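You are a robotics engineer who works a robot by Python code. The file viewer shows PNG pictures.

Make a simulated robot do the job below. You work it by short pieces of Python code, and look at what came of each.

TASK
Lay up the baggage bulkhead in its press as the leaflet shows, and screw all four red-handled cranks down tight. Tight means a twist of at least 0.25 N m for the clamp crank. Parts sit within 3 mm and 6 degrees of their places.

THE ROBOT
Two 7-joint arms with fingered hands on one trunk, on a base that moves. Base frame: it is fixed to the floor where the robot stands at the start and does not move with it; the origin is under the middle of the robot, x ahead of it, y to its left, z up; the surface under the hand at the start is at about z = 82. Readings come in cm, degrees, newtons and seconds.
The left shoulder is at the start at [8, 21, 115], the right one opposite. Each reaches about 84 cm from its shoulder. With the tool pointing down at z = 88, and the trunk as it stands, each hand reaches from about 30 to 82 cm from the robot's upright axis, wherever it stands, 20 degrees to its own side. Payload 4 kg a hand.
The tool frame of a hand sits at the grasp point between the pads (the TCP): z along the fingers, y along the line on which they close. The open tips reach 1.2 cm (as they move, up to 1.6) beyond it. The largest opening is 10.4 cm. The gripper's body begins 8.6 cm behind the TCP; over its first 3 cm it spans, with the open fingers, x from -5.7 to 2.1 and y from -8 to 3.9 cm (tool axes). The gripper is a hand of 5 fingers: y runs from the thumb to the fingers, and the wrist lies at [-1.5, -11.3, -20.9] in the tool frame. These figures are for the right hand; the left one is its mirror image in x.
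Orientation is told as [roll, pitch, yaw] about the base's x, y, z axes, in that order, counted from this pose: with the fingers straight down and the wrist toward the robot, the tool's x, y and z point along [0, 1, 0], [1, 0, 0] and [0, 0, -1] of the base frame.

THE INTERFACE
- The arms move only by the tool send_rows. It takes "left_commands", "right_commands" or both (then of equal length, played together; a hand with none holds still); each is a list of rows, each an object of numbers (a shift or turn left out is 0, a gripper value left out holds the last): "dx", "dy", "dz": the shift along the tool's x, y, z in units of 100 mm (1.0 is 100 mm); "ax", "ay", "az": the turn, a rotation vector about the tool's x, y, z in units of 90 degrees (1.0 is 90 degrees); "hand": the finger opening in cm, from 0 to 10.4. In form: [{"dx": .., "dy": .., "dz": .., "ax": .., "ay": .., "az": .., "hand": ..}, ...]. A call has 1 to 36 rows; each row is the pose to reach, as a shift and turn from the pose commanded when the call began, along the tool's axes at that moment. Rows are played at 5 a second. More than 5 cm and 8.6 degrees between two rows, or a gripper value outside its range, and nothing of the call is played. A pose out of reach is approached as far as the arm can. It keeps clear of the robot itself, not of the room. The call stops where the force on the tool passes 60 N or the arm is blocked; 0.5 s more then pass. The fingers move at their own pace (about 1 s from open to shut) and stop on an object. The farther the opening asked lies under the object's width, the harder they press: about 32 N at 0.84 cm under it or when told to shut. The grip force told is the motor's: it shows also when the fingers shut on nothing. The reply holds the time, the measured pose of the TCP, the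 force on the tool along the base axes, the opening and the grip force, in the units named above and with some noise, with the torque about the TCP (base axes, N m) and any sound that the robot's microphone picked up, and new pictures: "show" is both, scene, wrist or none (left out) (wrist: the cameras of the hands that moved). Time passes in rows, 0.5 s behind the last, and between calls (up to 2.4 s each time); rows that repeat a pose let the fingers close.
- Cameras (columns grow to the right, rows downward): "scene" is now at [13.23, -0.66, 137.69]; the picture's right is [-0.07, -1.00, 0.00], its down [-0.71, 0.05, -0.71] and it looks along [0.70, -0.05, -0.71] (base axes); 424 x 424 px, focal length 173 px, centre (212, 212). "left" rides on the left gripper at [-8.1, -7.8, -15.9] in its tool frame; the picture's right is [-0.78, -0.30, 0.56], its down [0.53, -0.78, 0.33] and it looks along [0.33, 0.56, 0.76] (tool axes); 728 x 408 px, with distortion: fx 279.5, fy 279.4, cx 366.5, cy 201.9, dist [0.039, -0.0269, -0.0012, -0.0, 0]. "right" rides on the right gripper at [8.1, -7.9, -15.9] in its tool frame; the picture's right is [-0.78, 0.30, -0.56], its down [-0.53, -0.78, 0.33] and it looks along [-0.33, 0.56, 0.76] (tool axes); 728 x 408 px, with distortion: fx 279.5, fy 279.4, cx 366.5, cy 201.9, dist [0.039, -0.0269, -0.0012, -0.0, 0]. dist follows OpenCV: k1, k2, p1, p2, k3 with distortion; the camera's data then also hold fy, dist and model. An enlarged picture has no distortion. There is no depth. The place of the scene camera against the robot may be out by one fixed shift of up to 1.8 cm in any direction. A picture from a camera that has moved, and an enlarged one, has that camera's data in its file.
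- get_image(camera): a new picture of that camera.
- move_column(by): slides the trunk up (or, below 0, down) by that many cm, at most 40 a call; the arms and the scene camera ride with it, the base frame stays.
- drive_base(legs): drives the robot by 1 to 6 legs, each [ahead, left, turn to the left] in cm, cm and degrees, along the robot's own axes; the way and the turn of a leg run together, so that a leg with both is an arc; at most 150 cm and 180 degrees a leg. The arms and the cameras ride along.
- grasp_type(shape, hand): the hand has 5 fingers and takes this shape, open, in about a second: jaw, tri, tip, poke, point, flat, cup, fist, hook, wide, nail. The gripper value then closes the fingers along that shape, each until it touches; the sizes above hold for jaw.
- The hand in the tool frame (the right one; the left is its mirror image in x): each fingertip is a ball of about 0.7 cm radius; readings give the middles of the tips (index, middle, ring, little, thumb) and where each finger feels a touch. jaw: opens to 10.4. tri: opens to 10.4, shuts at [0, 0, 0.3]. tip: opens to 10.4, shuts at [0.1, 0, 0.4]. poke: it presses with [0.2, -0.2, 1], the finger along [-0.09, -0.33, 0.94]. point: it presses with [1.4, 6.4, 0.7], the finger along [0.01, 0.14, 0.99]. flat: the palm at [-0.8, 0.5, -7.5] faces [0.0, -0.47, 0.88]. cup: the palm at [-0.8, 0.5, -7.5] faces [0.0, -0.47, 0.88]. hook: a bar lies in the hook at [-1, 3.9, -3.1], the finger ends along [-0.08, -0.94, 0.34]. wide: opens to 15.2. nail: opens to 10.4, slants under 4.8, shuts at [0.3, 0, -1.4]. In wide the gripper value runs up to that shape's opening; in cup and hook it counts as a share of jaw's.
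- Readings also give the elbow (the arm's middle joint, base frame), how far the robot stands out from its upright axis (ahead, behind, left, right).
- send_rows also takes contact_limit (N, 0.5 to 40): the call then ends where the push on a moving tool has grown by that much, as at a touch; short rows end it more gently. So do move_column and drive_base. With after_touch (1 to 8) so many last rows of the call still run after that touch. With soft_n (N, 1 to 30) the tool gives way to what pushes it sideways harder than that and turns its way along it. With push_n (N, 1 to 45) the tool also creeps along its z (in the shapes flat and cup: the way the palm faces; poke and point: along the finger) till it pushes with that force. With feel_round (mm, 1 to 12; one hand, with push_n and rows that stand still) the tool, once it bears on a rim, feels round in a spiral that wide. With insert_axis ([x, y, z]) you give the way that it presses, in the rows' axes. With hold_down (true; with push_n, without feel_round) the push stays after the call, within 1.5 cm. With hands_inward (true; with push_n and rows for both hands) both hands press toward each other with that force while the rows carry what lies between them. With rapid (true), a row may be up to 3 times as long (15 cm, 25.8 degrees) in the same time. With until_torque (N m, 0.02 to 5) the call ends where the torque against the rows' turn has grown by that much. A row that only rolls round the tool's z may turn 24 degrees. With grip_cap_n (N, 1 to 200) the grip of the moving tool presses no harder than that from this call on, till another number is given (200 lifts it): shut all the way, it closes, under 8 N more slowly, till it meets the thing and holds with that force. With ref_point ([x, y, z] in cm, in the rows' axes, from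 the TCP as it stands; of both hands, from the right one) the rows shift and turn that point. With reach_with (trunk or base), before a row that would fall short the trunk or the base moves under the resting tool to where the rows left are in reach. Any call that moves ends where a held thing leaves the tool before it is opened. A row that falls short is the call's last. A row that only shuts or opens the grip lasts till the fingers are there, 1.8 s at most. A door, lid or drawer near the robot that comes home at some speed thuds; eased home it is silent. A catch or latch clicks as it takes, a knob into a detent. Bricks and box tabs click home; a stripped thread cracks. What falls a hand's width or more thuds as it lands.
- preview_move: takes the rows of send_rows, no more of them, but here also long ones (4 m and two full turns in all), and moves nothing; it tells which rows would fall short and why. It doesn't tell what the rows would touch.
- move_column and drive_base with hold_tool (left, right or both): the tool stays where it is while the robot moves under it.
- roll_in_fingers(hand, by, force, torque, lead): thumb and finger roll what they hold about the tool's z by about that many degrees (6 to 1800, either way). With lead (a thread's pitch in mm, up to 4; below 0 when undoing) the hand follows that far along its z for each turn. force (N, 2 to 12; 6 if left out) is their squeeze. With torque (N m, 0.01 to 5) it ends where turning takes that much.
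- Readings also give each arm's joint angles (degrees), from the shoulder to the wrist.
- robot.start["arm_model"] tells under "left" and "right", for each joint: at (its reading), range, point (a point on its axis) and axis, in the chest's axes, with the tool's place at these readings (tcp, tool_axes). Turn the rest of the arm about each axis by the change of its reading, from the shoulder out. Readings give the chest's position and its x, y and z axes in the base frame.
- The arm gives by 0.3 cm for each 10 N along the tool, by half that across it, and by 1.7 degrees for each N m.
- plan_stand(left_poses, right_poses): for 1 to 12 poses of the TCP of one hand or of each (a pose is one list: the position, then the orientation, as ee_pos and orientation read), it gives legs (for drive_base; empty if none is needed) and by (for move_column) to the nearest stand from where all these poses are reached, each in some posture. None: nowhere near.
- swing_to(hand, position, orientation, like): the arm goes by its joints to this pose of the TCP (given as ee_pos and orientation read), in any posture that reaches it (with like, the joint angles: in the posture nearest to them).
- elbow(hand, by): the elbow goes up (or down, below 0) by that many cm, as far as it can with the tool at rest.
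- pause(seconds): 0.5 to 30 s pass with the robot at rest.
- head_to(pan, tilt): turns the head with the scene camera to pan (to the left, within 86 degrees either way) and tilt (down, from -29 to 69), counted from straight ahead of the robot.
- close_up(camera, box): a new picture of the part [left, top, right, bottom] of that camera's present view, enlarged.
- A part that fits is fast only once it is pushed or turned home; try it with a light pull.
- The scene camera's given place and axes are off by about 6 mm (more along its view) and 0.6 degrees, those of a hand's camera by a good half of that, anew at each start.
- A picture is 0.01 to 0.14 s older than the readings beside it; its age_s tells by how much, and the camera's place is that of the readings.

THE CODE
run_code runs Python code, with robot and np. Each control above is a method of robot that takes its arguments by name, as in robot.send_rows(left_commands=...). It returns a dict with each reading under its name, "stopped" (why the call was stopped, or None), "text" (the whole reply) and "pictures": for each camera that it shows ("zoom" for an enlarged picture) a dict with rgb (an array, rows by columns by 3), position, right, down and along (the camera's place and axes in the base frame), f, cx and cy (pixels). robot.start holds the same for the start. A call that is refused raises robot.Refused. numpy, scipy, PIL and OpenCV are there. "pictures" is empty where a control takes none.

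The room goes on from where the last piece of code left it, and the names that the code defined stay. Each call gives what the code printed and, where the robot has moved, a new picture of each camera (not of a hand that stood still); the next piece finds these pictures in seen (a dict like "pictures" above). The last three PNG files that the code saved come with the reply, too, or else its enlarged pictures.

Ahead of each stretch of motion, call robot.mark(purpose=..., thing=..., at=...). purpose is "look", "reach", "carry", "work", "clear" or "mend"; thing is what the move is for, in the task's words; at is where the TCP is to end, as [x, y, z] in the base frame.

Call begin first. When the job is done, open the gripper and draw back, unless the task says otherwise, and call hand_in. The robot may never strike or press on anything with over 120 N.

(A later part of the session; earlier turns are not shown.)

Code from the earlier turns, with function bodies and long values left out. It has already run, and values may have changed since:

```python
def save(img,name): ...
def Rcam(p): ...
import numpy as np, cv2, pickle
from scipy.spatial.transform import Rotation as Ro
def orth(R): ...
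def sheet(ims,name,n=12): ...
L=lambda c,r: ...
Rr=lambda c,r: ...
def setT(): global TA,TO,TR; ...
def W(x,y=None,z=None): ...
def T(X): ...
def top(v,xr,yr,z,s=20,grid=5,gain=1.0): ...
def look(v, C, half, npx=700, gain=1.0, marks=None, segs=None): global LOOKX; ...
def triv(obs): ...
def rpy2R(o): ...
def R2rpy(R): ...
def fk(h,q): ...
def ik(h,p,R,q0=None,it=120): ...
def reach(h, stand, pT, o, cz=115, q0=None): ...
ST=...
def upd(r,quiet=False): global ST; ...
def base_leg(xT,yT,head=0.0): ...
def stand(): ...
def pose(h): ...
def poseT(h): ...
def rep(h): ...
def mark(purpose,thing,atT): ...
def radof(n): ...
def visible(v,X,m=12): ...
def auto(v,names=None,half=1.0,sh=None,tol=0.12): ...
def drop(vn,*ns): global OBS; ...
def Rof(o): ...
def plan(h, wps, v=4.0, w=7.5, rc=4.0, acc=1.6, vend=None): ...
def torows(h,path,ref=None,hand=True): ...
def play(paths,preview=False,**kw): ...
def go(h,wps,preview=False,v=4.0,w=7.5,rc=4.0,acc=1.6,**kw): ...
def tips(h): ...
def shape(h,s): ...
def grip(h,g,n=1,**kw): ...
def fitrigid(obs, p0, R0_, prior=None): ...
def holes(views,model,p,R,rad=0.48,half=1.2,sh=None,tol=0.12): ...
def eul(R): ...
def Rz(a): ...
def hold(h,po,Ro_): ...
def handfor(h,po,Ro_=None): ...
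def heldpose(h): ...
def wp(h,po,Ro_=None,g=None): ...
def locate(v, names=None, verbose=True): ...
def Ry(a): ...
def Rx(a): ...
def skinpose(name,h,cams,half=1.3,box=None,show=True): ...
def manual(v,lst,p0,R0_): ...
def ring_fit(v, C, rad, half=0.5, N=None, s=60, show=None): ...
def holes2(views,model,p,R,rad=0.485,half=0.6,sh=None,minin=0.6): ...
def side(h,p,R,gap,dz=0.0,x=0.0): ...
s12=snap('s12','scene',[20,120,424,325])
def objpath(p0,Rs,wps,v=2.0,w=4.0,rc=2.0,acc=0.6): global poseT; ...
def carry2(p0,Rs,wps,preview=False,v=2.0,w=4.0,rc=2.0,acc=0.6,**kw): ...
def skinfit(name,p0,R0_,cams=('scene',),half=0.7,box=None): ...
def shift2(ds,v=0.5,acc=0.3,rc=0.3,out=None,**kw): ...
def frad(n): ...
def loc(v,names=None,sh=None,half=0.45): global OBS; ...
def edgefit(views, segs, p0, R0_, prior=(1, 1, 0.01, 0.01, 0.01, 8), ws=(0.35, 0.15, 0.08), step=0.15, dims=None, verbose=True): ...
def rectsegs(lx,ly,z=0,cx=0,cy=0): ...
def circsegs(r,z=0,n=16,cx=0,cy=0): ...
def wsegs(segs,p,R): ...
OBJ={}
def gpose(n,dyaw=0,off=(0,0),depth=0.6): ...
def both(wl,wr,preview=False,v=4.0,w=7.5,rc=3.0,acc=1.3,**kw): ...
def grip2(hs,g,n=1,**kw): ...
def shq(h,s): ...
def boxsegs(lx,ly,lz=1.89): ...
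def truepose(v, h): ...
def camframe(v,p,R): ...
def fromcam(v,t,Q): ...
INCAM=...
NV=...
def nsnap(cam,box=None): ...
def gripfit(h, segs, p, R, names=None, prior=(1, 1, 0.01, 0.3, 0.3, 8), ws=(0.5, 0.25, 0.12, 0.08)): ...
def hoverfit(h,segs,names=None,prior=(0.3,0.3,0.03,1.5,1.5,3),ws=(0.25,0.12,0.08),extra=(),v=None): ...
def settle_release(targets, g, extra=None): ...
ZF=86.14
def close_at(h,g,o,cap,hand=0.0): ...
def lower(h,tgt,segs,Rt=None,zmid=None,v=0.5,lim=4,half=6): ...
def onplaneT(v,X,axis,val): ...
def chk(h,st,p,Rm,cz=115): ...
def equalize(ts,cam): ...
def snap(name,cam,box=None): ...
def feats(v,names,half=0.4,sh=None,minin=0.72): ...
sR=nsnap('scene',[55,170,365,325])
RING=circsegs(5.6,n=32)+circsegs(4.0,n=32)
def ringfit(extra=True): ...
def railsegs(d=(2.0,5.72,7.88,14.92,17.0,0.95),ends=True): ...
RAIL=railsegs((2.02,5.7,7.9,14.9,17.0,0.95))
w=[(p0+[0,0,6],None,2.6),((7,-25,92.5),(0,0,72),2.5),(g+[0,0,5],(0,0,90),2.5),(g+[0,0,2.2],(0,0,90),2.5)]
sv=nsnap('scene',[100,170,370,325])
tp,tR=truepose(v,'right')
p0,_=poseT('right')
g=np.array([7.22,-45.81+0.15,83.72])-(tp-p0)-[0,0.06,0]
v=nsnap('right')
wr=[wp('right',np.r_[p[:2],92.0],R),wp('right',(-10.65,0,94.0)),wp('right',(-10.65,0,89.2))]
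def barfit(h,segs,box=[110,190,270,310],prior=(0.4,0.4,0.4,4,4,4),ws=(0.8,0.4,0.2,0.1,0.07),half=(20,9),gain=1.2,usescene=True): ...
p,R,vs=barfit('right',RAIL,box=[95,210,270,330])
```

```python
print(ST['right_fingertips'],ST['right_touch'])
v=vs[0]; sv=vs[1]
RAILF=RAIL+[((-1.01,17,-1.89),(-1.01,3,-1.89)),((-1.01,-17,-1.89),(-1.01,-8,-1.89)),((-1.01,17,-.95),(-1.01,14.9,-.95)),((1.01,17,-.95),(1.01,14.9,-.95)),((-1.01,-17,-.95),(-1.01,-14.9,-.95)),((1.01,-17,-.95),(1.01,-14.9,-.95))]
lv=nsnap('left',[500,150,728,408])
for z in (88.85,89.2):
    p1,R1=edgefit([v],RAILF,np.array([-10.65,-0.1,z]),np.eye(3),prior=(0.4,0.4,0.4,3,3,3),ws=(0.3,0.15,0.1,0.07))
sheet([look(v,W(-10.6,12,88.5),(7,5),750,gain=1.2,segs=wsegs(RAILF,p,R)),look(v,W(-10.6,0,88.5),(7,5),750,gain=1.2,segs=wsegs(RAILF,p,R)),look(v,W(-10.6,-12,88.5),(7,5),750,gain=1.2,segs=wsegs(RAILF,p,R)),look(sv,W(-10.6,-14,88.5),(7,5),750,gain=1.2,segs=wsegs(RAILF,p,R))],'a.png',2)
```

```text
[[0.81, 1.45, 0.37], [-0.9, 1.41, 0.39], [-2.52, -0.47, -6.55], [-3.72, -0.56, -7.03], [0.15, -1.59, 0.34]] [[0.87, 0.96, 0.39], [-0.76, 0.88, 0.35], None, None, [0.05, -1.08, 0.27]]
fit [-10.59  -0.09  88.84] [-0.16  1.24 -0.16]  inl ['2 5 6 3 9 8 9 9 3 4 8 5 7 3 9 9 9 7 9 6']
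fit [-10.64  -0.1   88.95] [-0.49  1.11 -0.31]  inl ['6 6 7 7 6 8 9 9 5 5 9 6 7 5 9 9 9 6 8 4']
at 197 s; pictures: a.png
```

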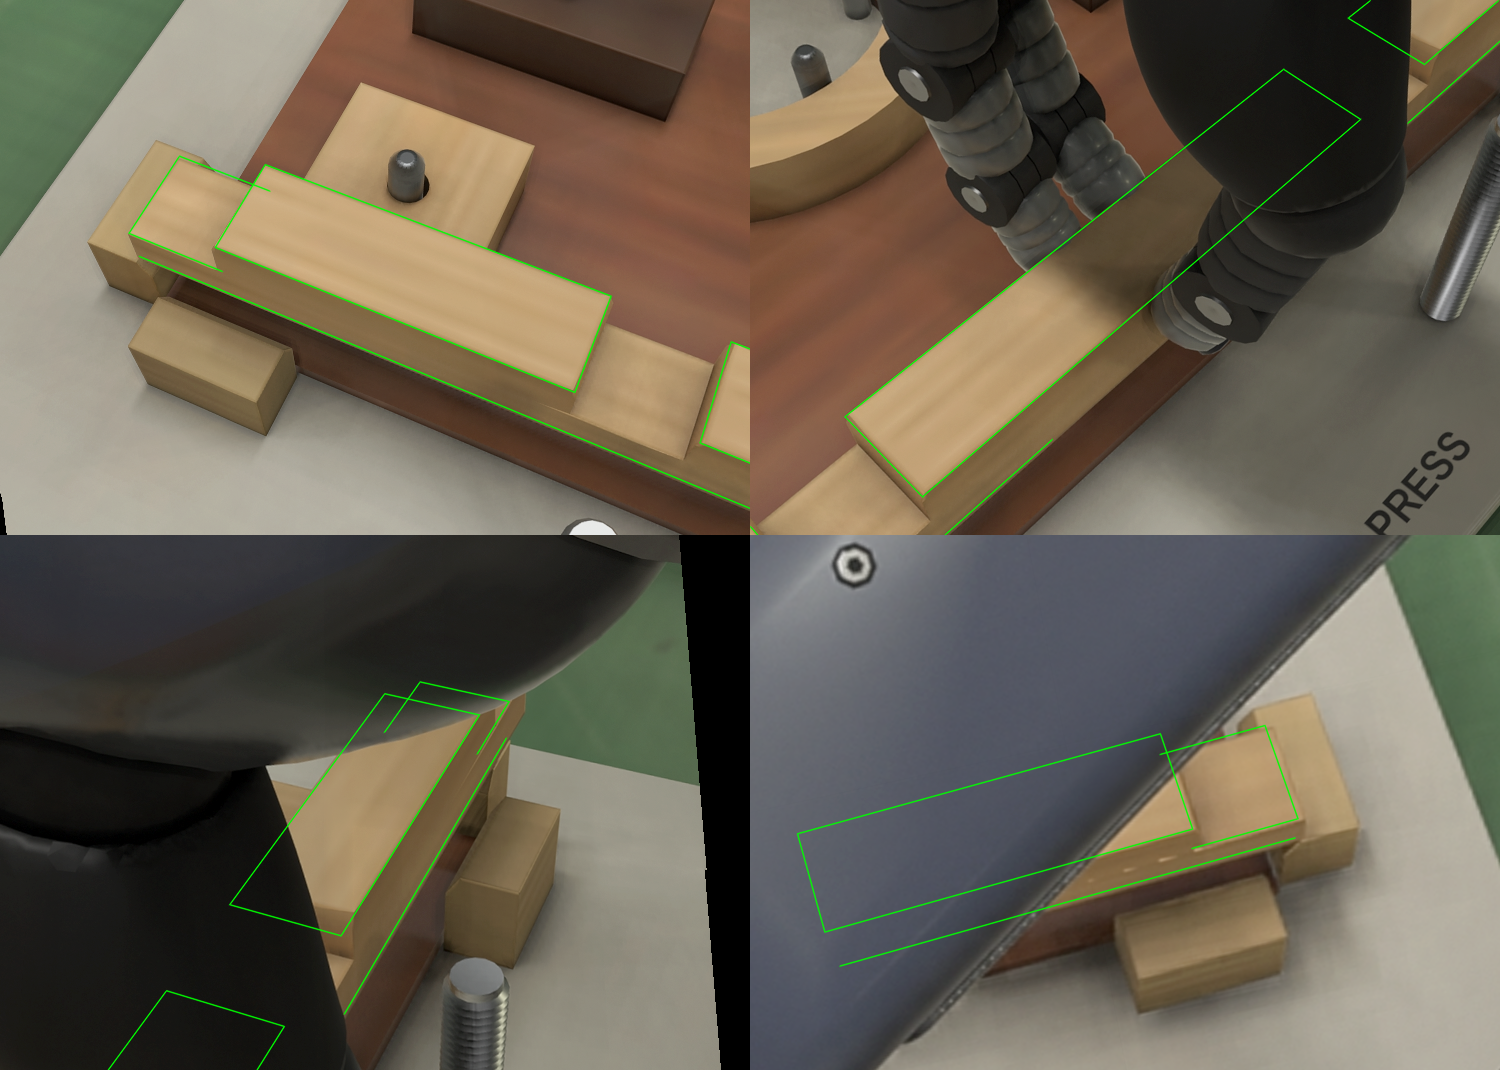

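```python
def clicks(v,C,half,npx,lst):
    look(v,W(C),half,npx); return [(v,v.n(LOOKX(*c)),np.array(q,float)) for q,c in lst]
ob=clicks(v,(-10.6,12,88.5),(7,5),750,[((1,14.9,0),(265,165)),((-1,14.9,0),(216,247)),((1,7.9,0),(611,296)),((-1,7.9,0),(575,391)),((1,17,-.95),(180,157)),((-1,17,-.95),(130,233))])
ob+=clicks(v,(-10.6,-12,88.5),(7,5),750,[((-1,-7.9,0),(355,377)),((-1,-14.9,0),(497,173))])
ob+=clicks(sv,(-10.6,-14,88.5),(7,5),750,[((-1,-17,-.95),(554,285)),((-1,-14.9,0),(445,294)),((1,-17,-.95),(522,190))])
p1,R1,e=fitrigid(ob,p,R); print(p1,eul(R1),e.ravel())
src=open('lib13b.py').read()
src=src.replace("dims=None,verbose=True):","dims=None,verbose=True,wood=False):")
src=src.replace("            Q=P+o[k]","""            if wood:
                ii=np.arange(len(k)); isw=lambda c:(c[:,0]>1.3*c[:,2]+3)&(c[:,0]<1.45*c[:,1])&(c[:,0]>1.08*c[:,1])
                wt=wt*(isw(acc[ii,np.clip(k+8,0,acc.shape[1]-1)])|isw(acc[ii,np.clip(k-6,0,acc.shape[1]-1)]))
            Q=P+o[k]""")
open('lib13b.py','w').write(src); exec(src)
p2,R2=edgefit([v,sv],RAILF,p1,R1,prior=(0.3,0.3,0.3,2,2,2),ws=(0.15,0.1,0.07),wood=True)
sheet([look(v,W(-10.6,12,88.5),(7,5),750,gain=1.2,segs=wsegs(RAILF,p2,R2)),look(v,W(-10.6,0,88.5),(7,5),750,gain=1.2,segs=wsegs(RAILF,p2,R2)),look(v,W(-10.6,-12,88.5),(7,5),750,gain=1.2,segs=wsegs(RAILF,p2,R2)),look(sv,W(-10.6,-14,88.5),(7,5),750,gain=1.2,segs=wsegs(RAILF,p2,R2))],'a.png',2)
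```

```text
[-10.74  -0.09  89.14] [-1.26 -0.67 -0.67] [-0.05 -0.08 -0.44 -0.19  0.08  0.06 -0.24  0.17  0.23  0.01  0.01  0.02 -1.28 -0.45  3.71 -0.65  0.15 -0.07  0.31  0.37  0.07  0.15]
fit [-10.75  -0.08  89.19] [-1.43  0.81 -0.71]  inl ['5 0 4 8 9 9 9 9 2 0 8 3 9 0 9 9 9 6 5 0', '0 0 0 0 5 0 0 7 0 6 2 0 0 4 0 5 0 5 8 4']
at 197 s; pictures: a.png
```

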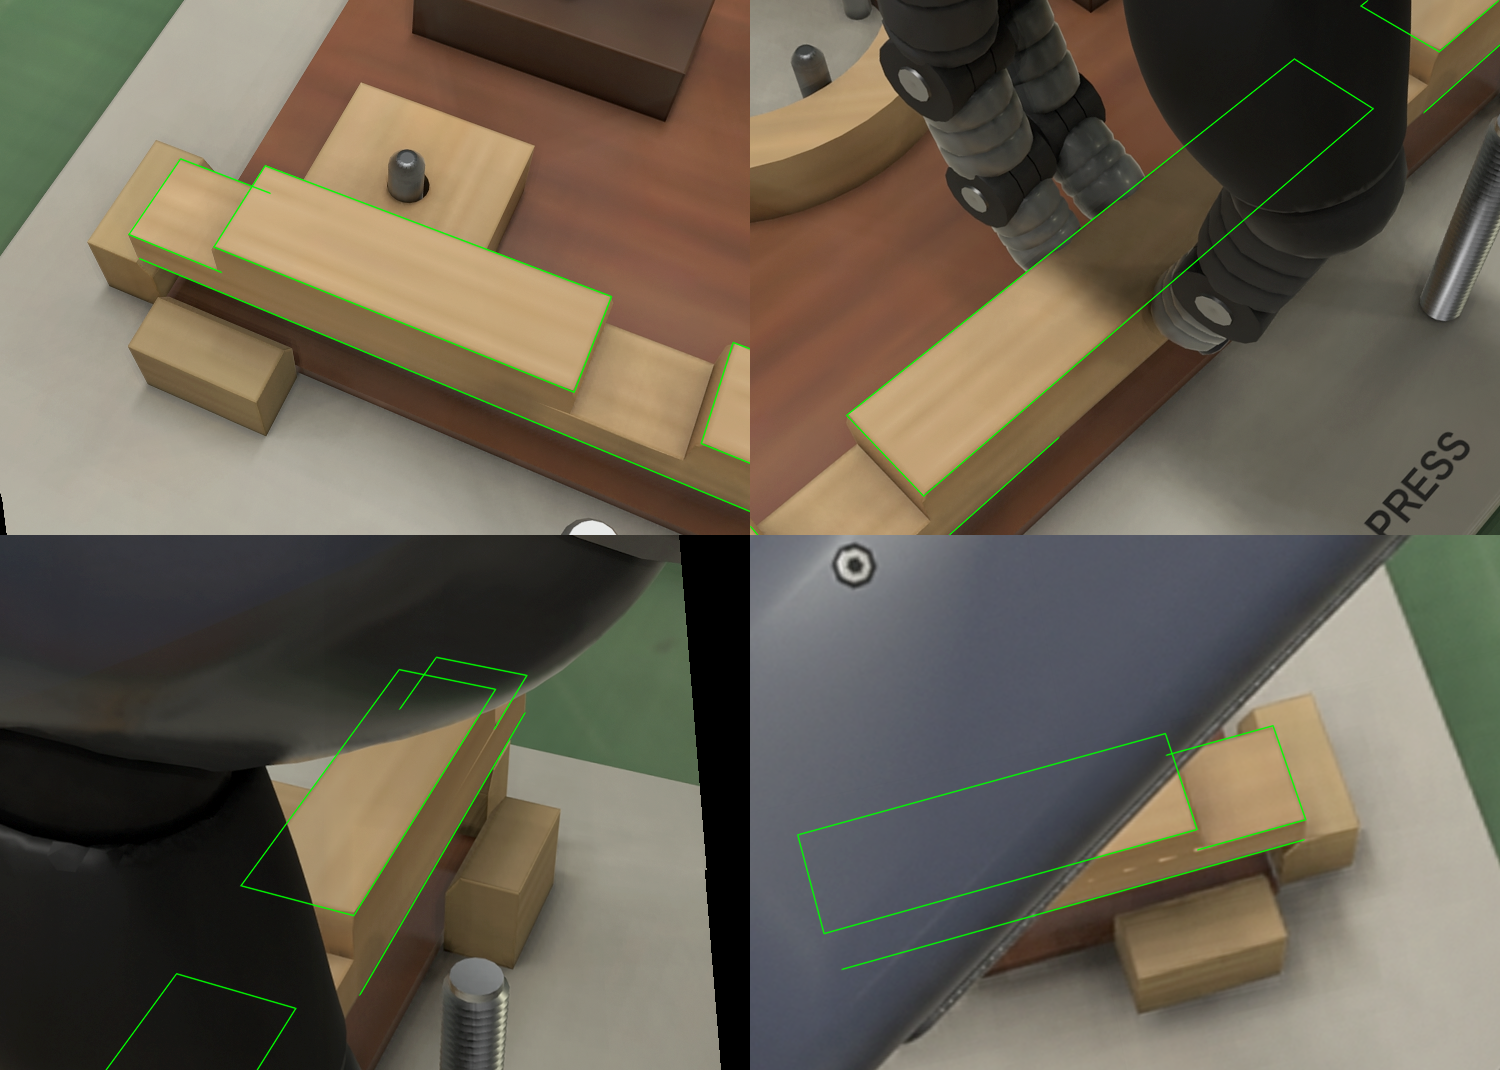

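```python
lib18=r'''
def msfit(vs,segs,p0,R0_,prior=(0.25,0.25,0.12,2,2,2),starts=None,wood=True,ws=(0.25,0.15,0.1,0.07)):
    # multi-start edge fit, best by number of inliers
    import io,contextlib
    best=None
    for st in (starts or [(0,0,0),(1.3,0,0),(-1.3,0,0),(0,0,1.2),(0,0,-1.2)]):
        with contextlib.redirect_stdout(io.StringIO()) as f:
            p,R=edgefit(vs,segs,p0,Ro.from_rotvec(np.radians(st)).as_matrix()@R0_,prior=prior,ws=ws,wood=wood,step=0.3)
        L=[np.linalg.norm(np.subtract(b,a)) for a,b in segs]; txt=f.getvalue()
        sc=sum(np.dot([int(t) for t in s.split()],L) for s in eval(txt[txt.index('inl')+3:]))/9
        if best is None or sc>best[0]: best=(sc,p,R,txt)
    print('score %.1f'%best[0],best[3].strip()); return best[1],best[2]
def barfit(h,segs,box=None,show=None,starts=None,prior=(0.25,0.25,0.12,2,2,2),wood=True,gain=1.2):
    v=nsnap(h,[0,0,728,408]); loc(v); vs=[v]
    if box: sv=nsnap('scene',box); locate(sv,verbose=None); vs.append(sv)
    p0,R0_=fromcam(v,*INCAM[h])
    p,R=msfit(vs,segs,p0,R0_,prior,starts,wood); print('   slip',p-p0,eul(R@R0_.T)); INCAM[h]=camframe(v,p,R); hold(h,p,R)
    if show is not None: sheet([look(u,W(p+R@np.array(q,float)),(7,5),700,gain=gain,segs=wsegs(segs,p,R)) for u in vs for q in show],'a.png',2)
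    return p,R,vs
'''
open('lib18.py','w').write(lib18); exec(lib18)
INCAM['right']=camframe(v,p2,R2); hold('right',p2,R2)
mark('carry','rail',(-10.5,0,86))
r=go('right',[wp('right',(-10.66,0,88.4)),wp('right',(-10.64,0,87.8)),wp('right',(-10.56,0,87.2))],v=0.35,acc=0.3,rc=0.2,contact_limit=3)
p,R,vs=barfit('right',RAILF,box=[95,210,270,330],show=[(0,12,-.5),(0,-13,-.5)])
```

```text
| right joints allow a turn about the tool's z of: [70.0, -80.0]
right T [-10.51   0.04  87.2 ] rpy [ 0.3  -0.8   0.88] F [ 0.02 -0.51  0.2 ] tq [ 0.    0.03 -0.02] open 1.66 grip 11.7 q [-7.9, 84.0, -102.3, 111.4, 46.7, -99.8, 119.7] elb [ -5.61 -26.51 112.28]
r62 loc [-0.05  0.07  0.03 -0.   -0.01 -0.01] ck1:0.0 ck2:0.2 pFL:0.5 qF:0.2 qB:0.2 qL:0.5 qR:0.2 sBL:0.4 sFL:0.3 sFR:0.3
score 87.4 fit [-10.48  -0.01  87.22] [0.67 1.13 0.5 ]  inl ['5 0 4 8 9 9 9 9 2 0 8 2 9 0 8 8 9 8 6 0', '0 0 0 0 6 8 8 4 0 0 0 0 2 8 0 1 0 8 6 0']
   slip [ 0.02 -0.02  0.04] [1.04 1.51 0.77]
at 198 s; pictures: scene, right, a.png
```

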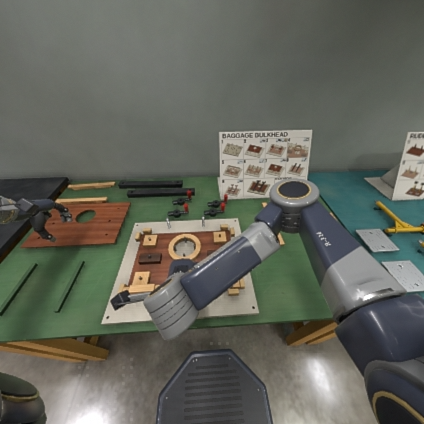

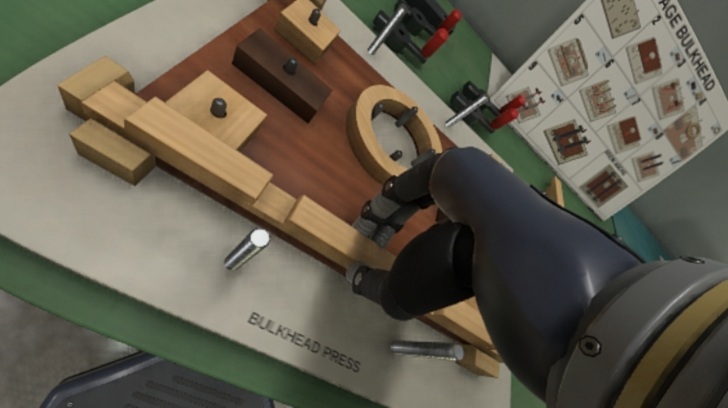

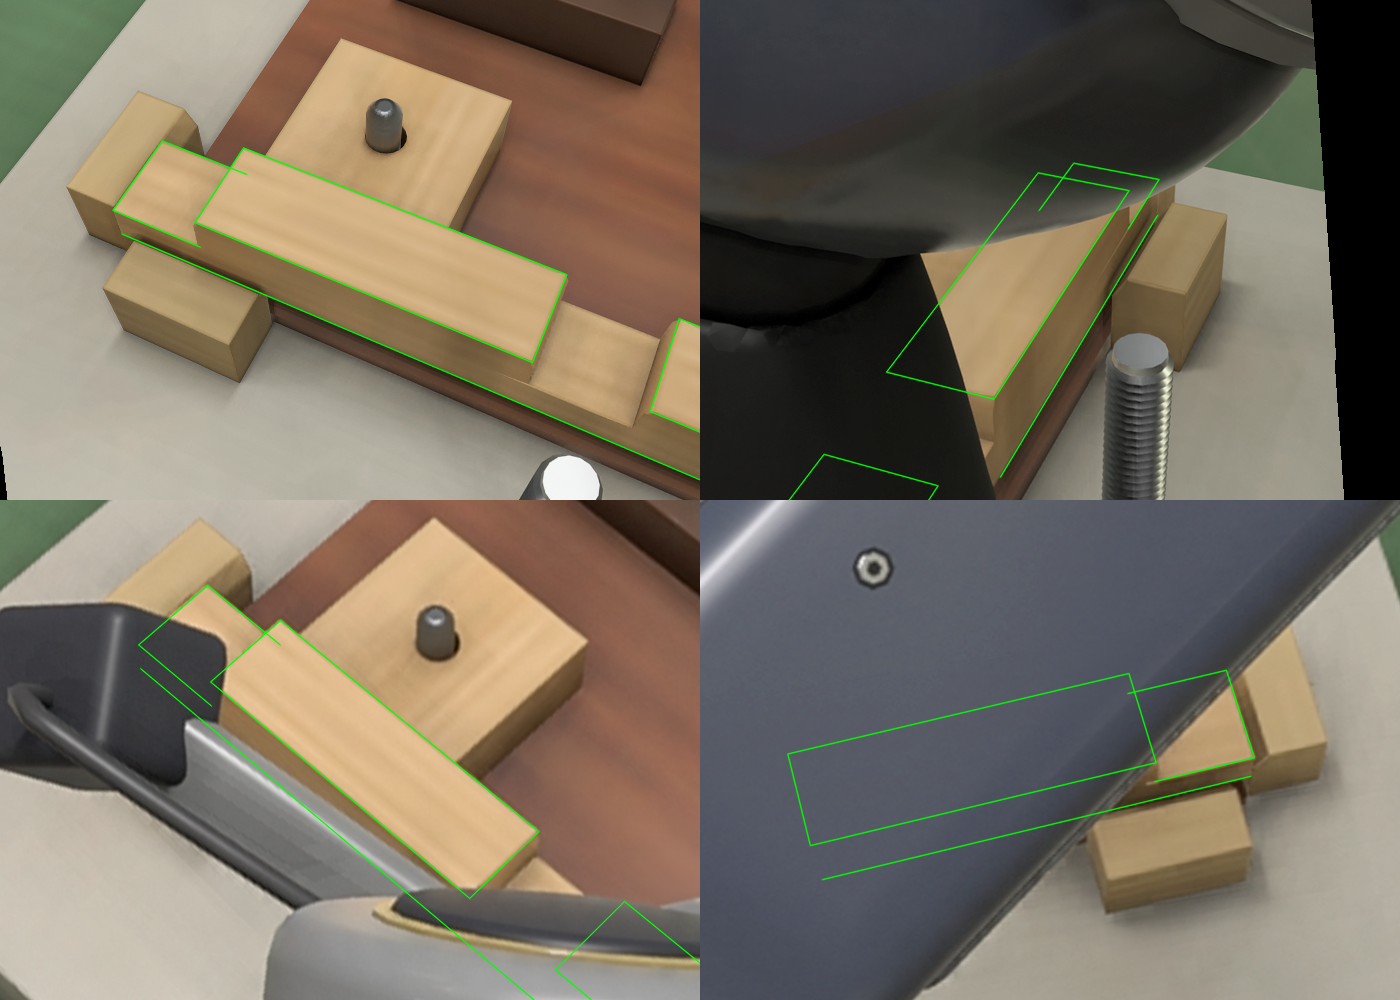

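```python
r=go('right',[wp('right',(-10.5,0,ZF),Rz(0.1)@Rx(0.15)@Ry(0.5))],v=0.35,acc=0.3,contact_limit=3)
p,R,vs=barfit('right',RAILF,box=[95,210,270,330],show=[(0,12,-.5),(0,-13,-.5)])
```

```text
| right joints allow a turn about the tool's z of: [60.0, -80.0]
right T [-10.31  -0.04  86.22] rpy [ 0.3  -1.2   0.28] F [ 0.27 -0.24  0.3 ] tq [ 0.    0.02 -0.04] open 1.66 grip 12.3 q [-8.5, 83.5, -104.3, 110.8, 45.7, -99.2, 121.4] elb [ -5.29 -26.47 112.39]
r64 loc [ 0.02  0.05  0.   -0.05  0.04 -0.  ] scBR:0.5 ck1:0.1 ck2:0.1 pML:0.1 pFL:0.6 qF:0.1 qB:0.4 qL:0.6 qR:0.3 sFL:0.0 sFR:0.1
score 89.7 fit [-10.45  -0.06  86.19] [0.59 0.43 0.28]  inl ['5 0 4 9 7 9 9 3 3 0 8 0 9 0 8 6 9 8 4 0', '1 0 0 3 7 8 9 4 0 0 0 0 8 8 1 1 0 9 8 0']
   slip [ 0.02  0.   -0.03] [-0.03 -0.26  0.36]
at 199 s; pictures: scene, right, a.png
```

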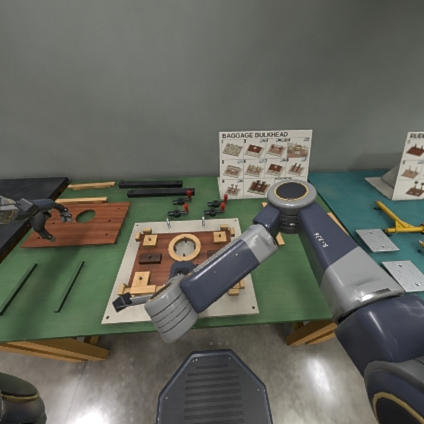

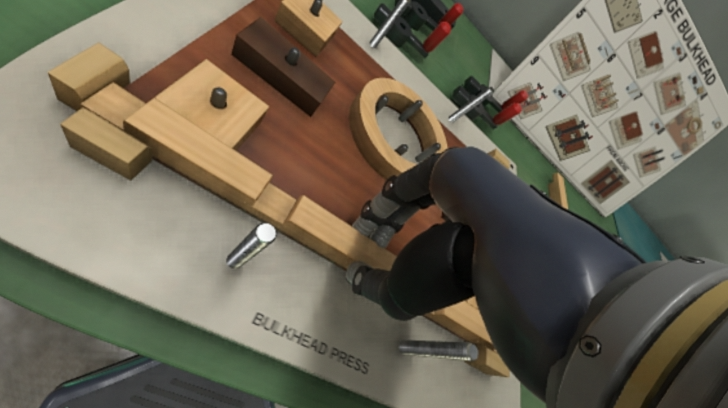

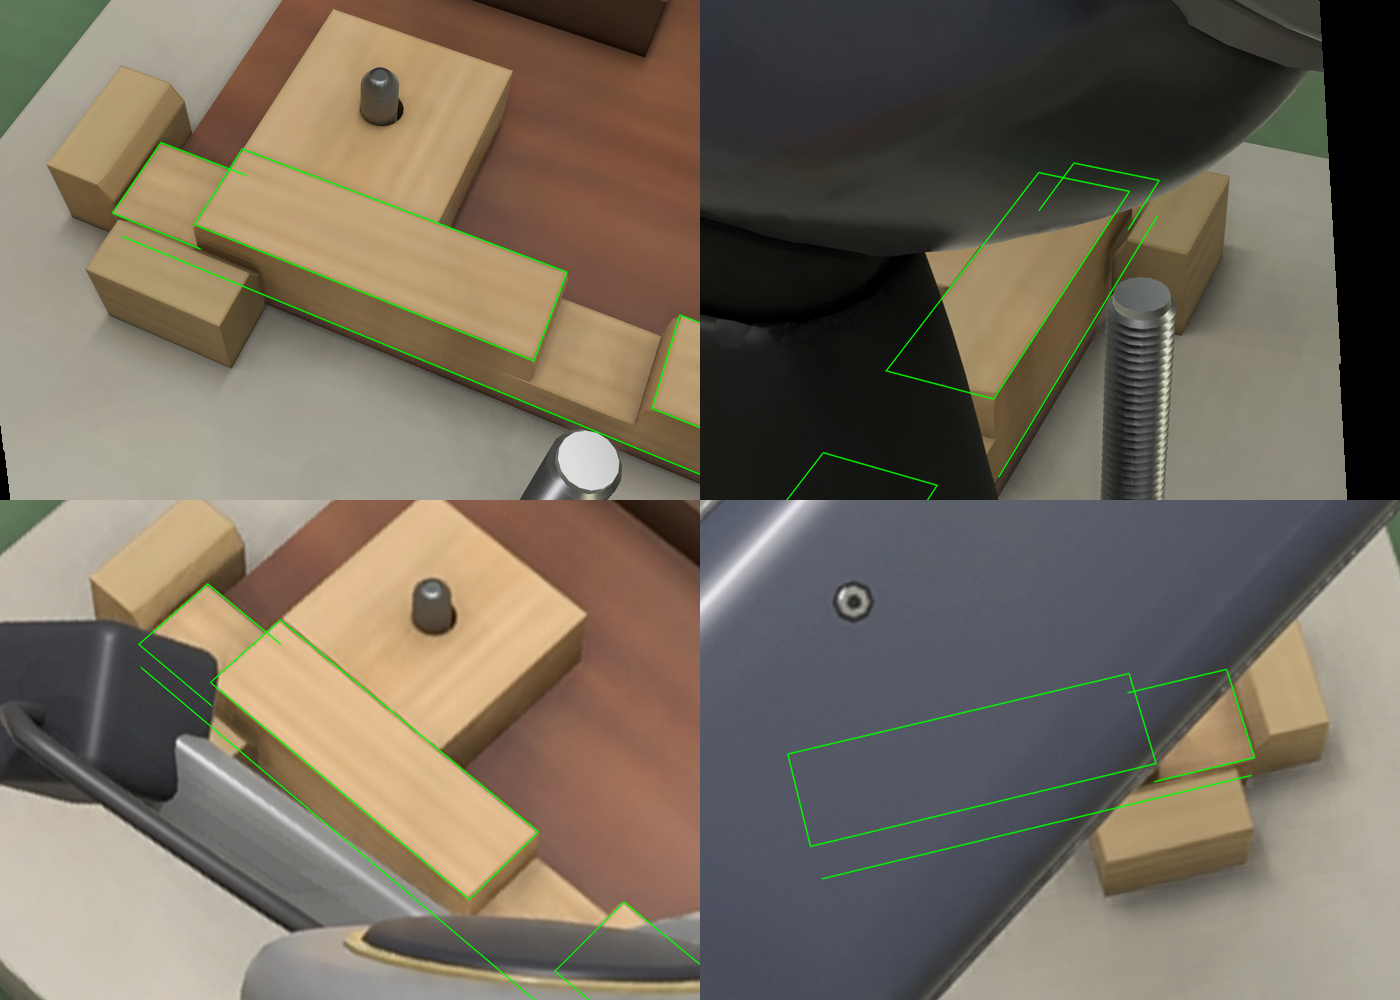

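```python
mark('clear','rail',poseT('right')[0]+[0,0,6])
r=settle_release({'right':(np.r_[-10.58,0.0,p[2]-0.08],Rz(0.05)@Rx(0.1)@Ry(0.4))},3.0)
p0,_=poseT('right')
OBJ['rail2']=(np.array([5.77,-49.62,83.91]),Rz(90))
g=np.r_[5.77-4.1,-49.62,83.91-0.6+0.36]
w=[(p0+[0,0,6.5],None,3.0),((-4,-24,93),(0,0,50),3.2),(g+[0,0,5],(0,0,90),3.2),(g,(0,0,90),3.2)]
go('right',w,preview=True)
mark('reach','rail',g)
r=go('right',w,rc=2.5,acc=1.1)
sv=nsnap('scene',[100,170,370,325]); loc(sv)
pf,Rf=edgefit([sv],RAIL,np.array([-10.55,0,ZF]),np.eye(3),prior=(0.3,0.3,0.05,0.3,0.1,1),ws=(0.2,0.1,0.07))
save(top(sv,(-16,16),(-20,20),ZF,s=30,grid=0),'a.png')
print(tips('right')[[0,1,4]])
```

```text
right T [-10.65   0.07  86.07] rpy [-0.1  -1.2   0.28] F [ 0.53 -0.07 -0.3 ] tq [-0.02 -0.01  0.02] open 2.77 grip 0.1 q [-9.2, 83.3, -104.3, 110.3, 46.0, -99.6, 121.3] elb [ -5.56 -25.93 112.13]
20 rows: every row is in reach
right fingertips at the last pose, as now bent (base frame): [[67.7, -43.9, 83.5], [69.3, -44.3, 83.5], [70.2, -47.4, 89.7], [71.3, -47.8, 90.3], [67.3, -48.5, 83.7]]
| right joints allow a turn about the tool's z of: [80.0, -80.0]
right T [  1.71 -49.72  84.12] rpy [-0.1   0.4  89.98] F [ 0.22  0.78 -0.3 ] tq [0.02 0.03 0.  ] open 2.94 grip 0.0 q [68.6, 79.8, -94.1, 56.3, 119.5, -89.4, -104.8] elb [-26.47 -56.83 109.8 ]
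s66 loc [ 0.    0.    0.01 -0.   -0.    0.01] scFL:0.4 scFR:0.1 B1:0.1 B2:0.4 ck2:0.2 ck3:0.1 br1b:0.2 br2b:0.1 sFL:0.1 sFR:0.1
fit [-10.57   0.02  86.14] [ 0.01 -0.21  0.  ]  inl ['9 9 9 5 9 9 9 5 6 5 9 9 9 9']
[[  0.88 -47.42  83.64]
 [  2.59 -47.35  83.75]
 [  1.68 -52.16  83.84]]
at 207 s; pictures: scene, right, a.png
```

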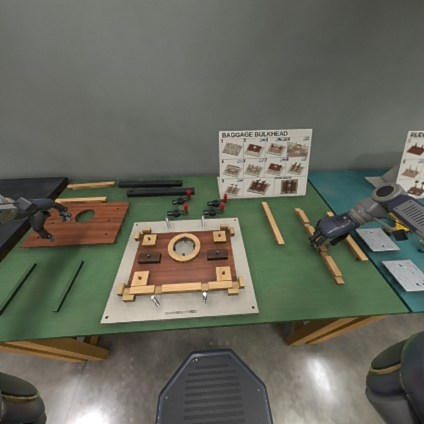

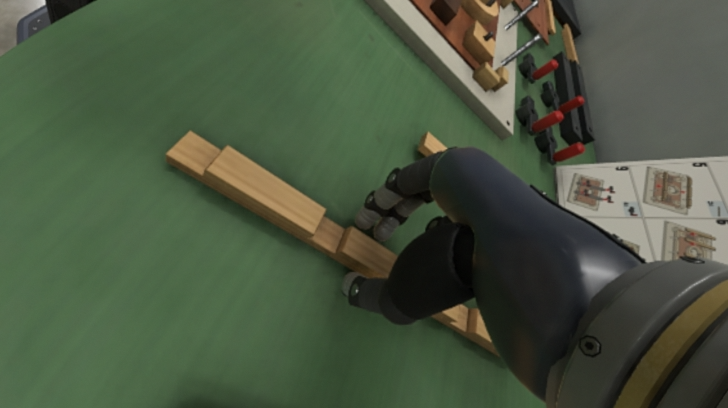

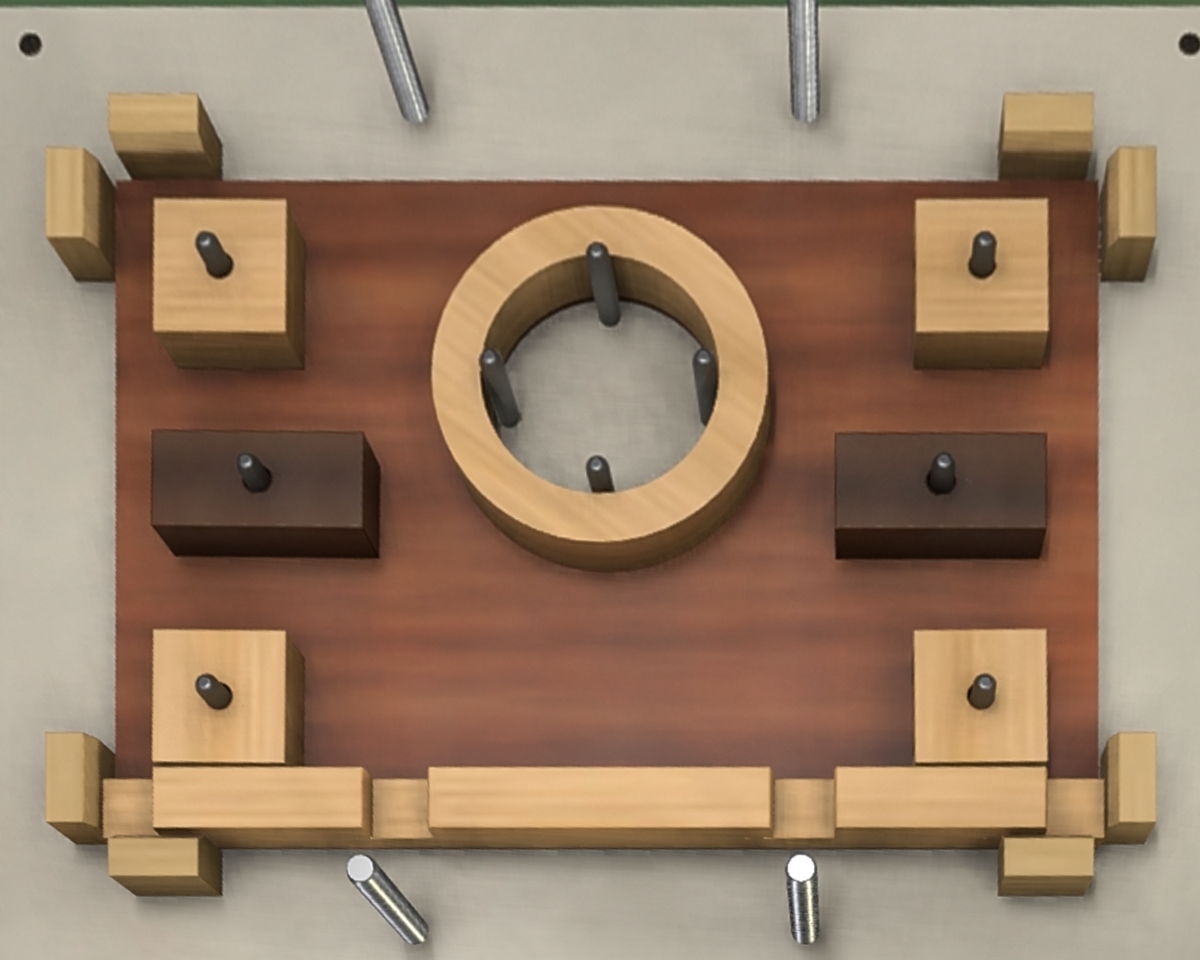

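```python
r=robot.get_image(camera='right'); print([k for k in r]); 
v=nsnap('right',[0,0,728,408]); loc(v)
p,R=poseT('right'); print(T(v.pos0)-(p+R@np.array([8.1,-7.9,-15.9])))
p,R=edgefit([v],RAIL,*OBJ['rail2'],prior=(0.3,0.3,0.4,0.01,0.01,0.5),ws=(0.3,0.15,0.08),wood=True); print(truepose(v,'right')[0])
```

```text
['stopped', 'text', 'taken', 'pictures']
r67 loc [ 0.06  0.04 -0.    0.01  0.01  0.02] scBR:0.5 ck3:0.5 ck4:0.1
[-0.03 -0.03 -0.17]
fit [  5.73 -49.59  83.84] [-0.01 -0.   89.97]  inl ['3 6 4 9 9 9 9 7 1 1 3 1 9 2']
[  1.78 -49.74  84.14]
at 207 s; pictures: 2500_zoom.png, 2501_zoom.png, 2502_zoom.png
```

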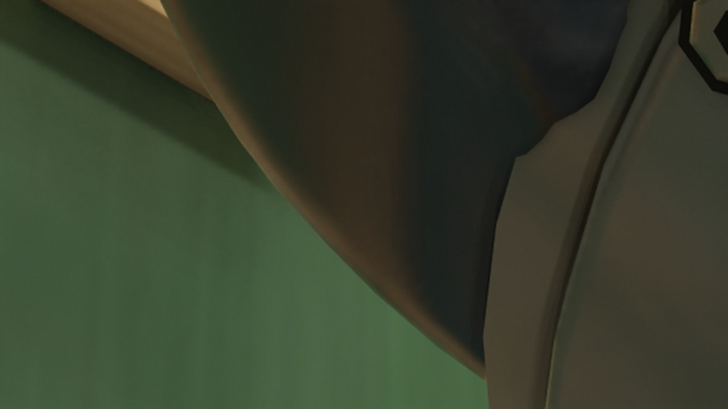

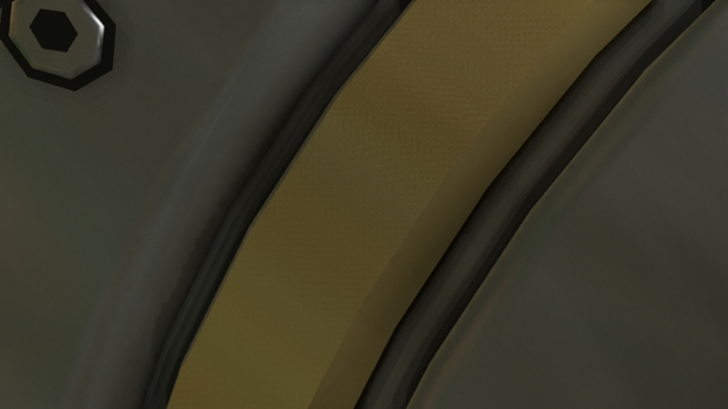

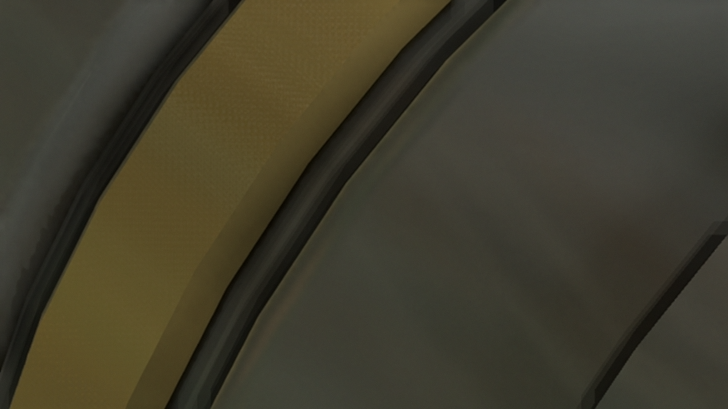

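```python
lib19=r'''
MOUNT={}
for h in ('left','right'):
    c=robot.start['pictures'][h]; p=np.array(robot.start[h+'_ee_pos']); R=rpy2R(robot.start[h+'_orientation'])
    MOUNT[h]=(R.T@(c['position']-p),R.T@orth(Rcam(c)).T)
def fresh(h,c=None):
    if c is None: c=robot.get_image(camera=h)['pictures'][h]
    t,Q=MOUNT[h]; R=orth(Rcam(c)).T@Q.T; p=c['position']-R@t
    d=p-np.array(ST[h+'_ee_pos']); ST[h+'_ee_pos']=list(p); ST[h+'_orientation']=list(R2rpy(R))
    if np.linalg.norm(d)>0.08: print('  settled by',d@TR)
def nsnap(cam,box=None):
    NV[0]+=1; v=snap(cam[0]+str(NV[0]),cam,box)
    if cam!='scene': fresh(cam,v.raw[-1])
    return v
'''
open('lib19.py','w').write(lib19); exec(lib19)
fresh('right')
mark('carry','rail',(10.5,4.1,86))
close_at('right',(1.65,-49.6,83.66),(0,0,90),15)
v=nsnap('right',[0,0,728,408]); loc(v)
p,R=edgefit([v],RAIL,*OBJ['rail2'],prior=(0.5,0.5,0.03,0.3,1,2),ws=(0.4,0.25,0.12,0.08),wood=True); INCAM['right']=camframe(v,p,R); hold('right',p,R)
wr=[wp('right',np.r_[p[:2],92.0],R),wp('right',(10.65,0,95.0)),wp('right',(10.65,0,90.3))]
go('right',wr,preview=True,w=6.5)
r=go('right',wr,rc=1.8,acc=0.8,v=3.5,w=6.5)
RAILB=RAIL+[((-1.01,17,-1.89),(-1.01,7,-1.89)),((-1.01,-17,-1.89),(-1.01,-4,-1.89)),((-1.01,17,-.95),(-1.01,14.9,-.95)),((1.01,17,-.95),(1.01,14.9,-.95)),((-1.01,-17,-.95),(-1.01,-14.9,-.95)),((1.01,-17,-.95),(1.01,-14.9,-.95))]
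p,R,vs=barfit('right',RAILB,box=[110,195,260,270],show=[(0,12,-.5),(0,-13,-.5)],starts=[(a,0,b) for a in (0,2,4,6) for b in (-1,1)],prior=(0.3,0.3,0.4,3,3,3))
```

```text
settled by [-0.17 -0.04 -0.13]
right T [  1.76 -49.52  83.72] rpy [-0.1  -0.1  89.98] F [ 0.75 -0.53 -0.1 ] tq [ 0.01 -0.02  0.  ] open 1.31 grip 15.5 q [68.3, 79.1, -94.0, 55.7, 119.5, -89.4, -105.2] elb [-26.31 -56.66 109.26]
  tips [[0.95, 1.43, 0.49], [-0.91, 1.41, 0.47], [-0.03, -1.6, 0.33]] touch [[0.89, 0.87, 0.47], [-0.89, 0.99, 0.41], None, None, [0.0, -1.09, 0.36]]
  settled by [-0.18 -0.03  0.01]
r68 loc [ 0.03  0.14  0.02  0.04 -0.02  0.01] scBR:0.5 ck3:0.3 ck4:0.3
fit [  5.71 -49.58  83.93] [-0.1   0.37 90.67]  inl ['3 3 3 8 9 9 9 8 1 1 2 7 9 4']
21 rows: every row is in reach
right fingertips at the last pose, as now bent (base frame): [[91.9, 4.1, 89.5], [91.4, 2.4, 89.5], [88.9, 1.4, 95.7], [88.5, 0.4, 96.3], [88.8, 4.0, 89.6]]
| right joints allow a turn about the tool's z of: [70.0, -120.0]
right T [11.27  4.15 89.88] rpy [-0.2  -0.7  -0.82] F [0.31 0.39 0.2 ] tq [ 0.03 -0.    0.01] open 1.22 grip 15.1 q [-8.8, 95.5, -106.9, 69.6, 62.3, -71.2, 88.3] elb [ -5.74 -25.89 118.31]
  settled by [0.12 0.14 0.01]
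r69 loc [-0.03  0.12 -0.01  0.01  0.   -0.01] scBL:0.3 ck1:0.1 ck2:0.2 br1b:0.4 br2b:0.0 pBL:1.2 qB:0.7 qL:0.8
score 136.5 fit [11.28  0.21 89.9 ] [ 2.66 -0.74  0.04]  inl ['3 0 3 8 9 9 9 9 0 0 4 4 9 0 9 7 9 9 0 0', '6 6 4 3 9 9 9 4 9 4 9 8 6 9 7 8 9 8 8 8']
   slip [ 0.   -0.03 -0.18] [ 2.76 -0.69  0.28]
at 214 s; pictures: scene, right, a.png
```

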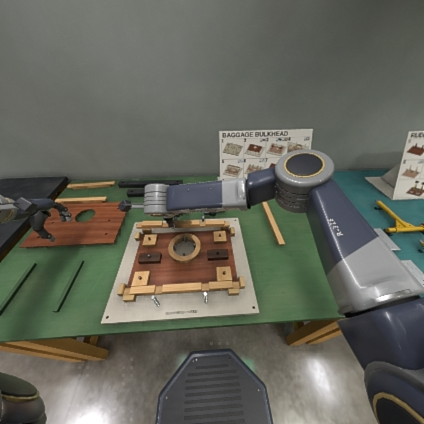

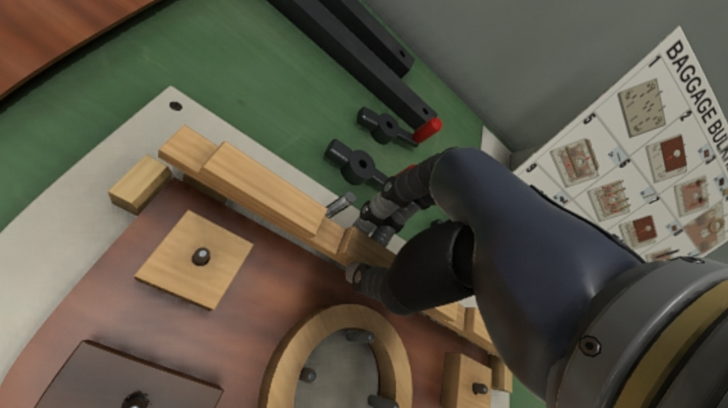

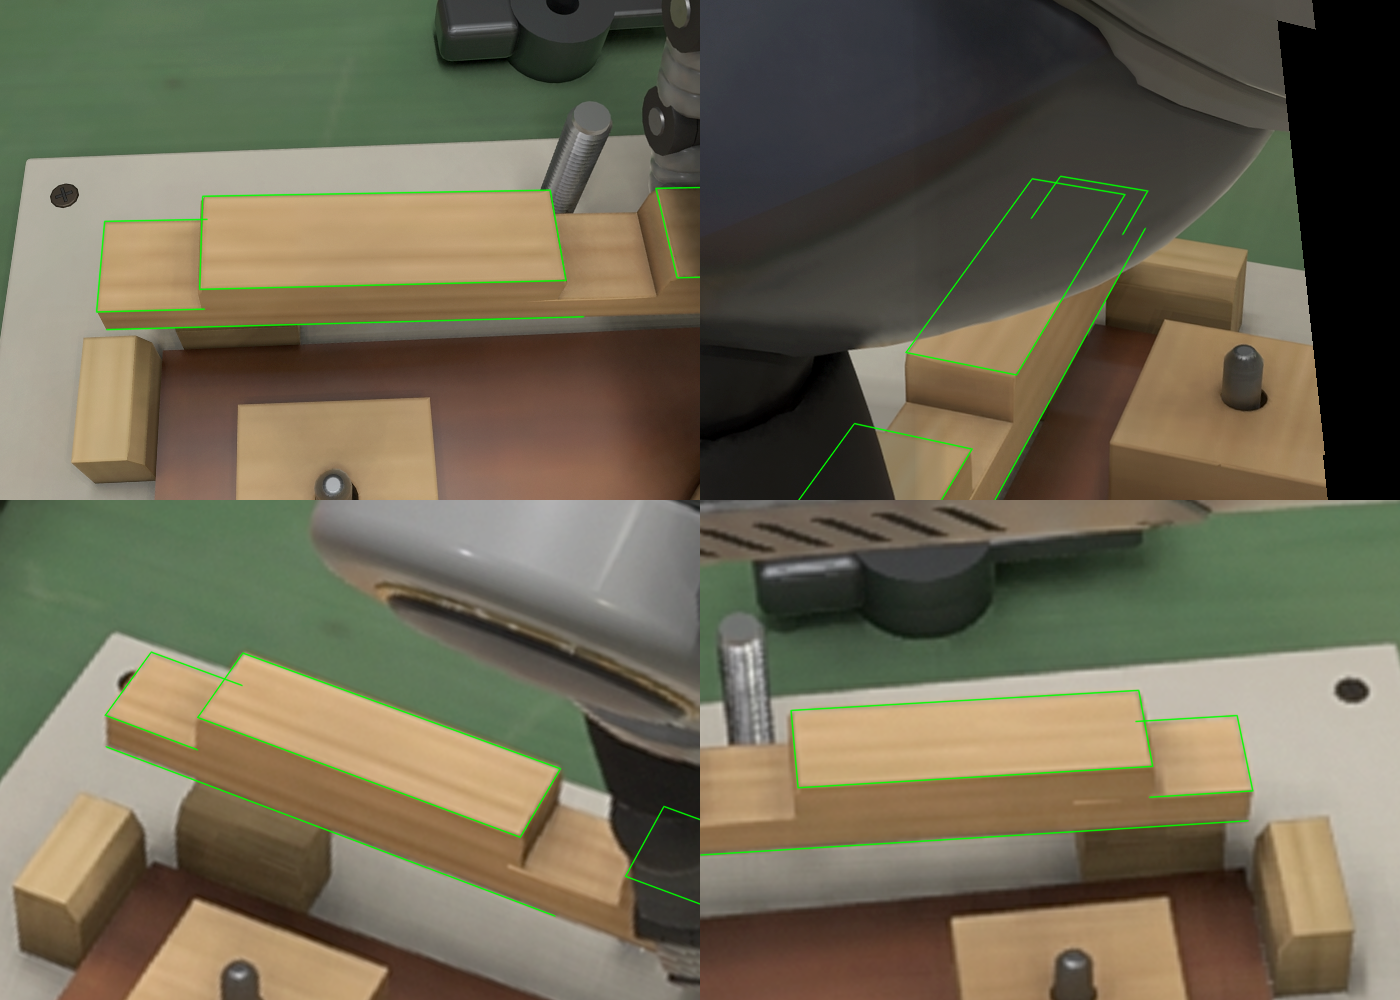

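```python
r=go('right',[wp('right',(10.66,0,89.3)),wp('right',(10.66,0,88.5))],v=0.6,acc=0.4,rc=0.3)
p,R,vs=barfit('right',RAILB,box=[110,195,260,270],show=[(0,12,-.5),(0,-13,-.5)],starts=[(0,0,0),(1,0,0),(-1,0,0)])
```

```text
| right joints allow a turn about the tool's z of: [70.0, -120.0]
right T [10.69  3.89 88.23] rpy [-2.7   0.1  -0.82] F [-0.65 -0.27 -0.4 ] tq [ 0.05 -0.03 -0.01] open 1.23 grip 15.2 q [-10.4, 94.0, -107.8, 68.5, 61.9, -72.8, 87.8] elb [ -5.63 -25.11 117.62]
  settled by [0.22 0.05 0.04]
r71 loc [-0.13  0.17 -0.15  0.09  0.03 -0.  ] scBL:0.8 ck1:0.3 ck2:0.2 br1b:0.1 br2b:0.2 pBL:0.5
score 132.5 fit [10.74  0.   88.44] [0.31 0.3  1.53]  inl ['3 4 2 0 8 9 9 8 0 0 4 9 9 0 9 7 9 4 0 0', '8 8 4 0 5 9 9 3 7 6 9 8 8 3 9 8 9 6 9 9']
   slip [ 0.1   0.04 -0.06] [0.39 0.27 1.43]
at 215 s; pictures: scene, right, a.png
```

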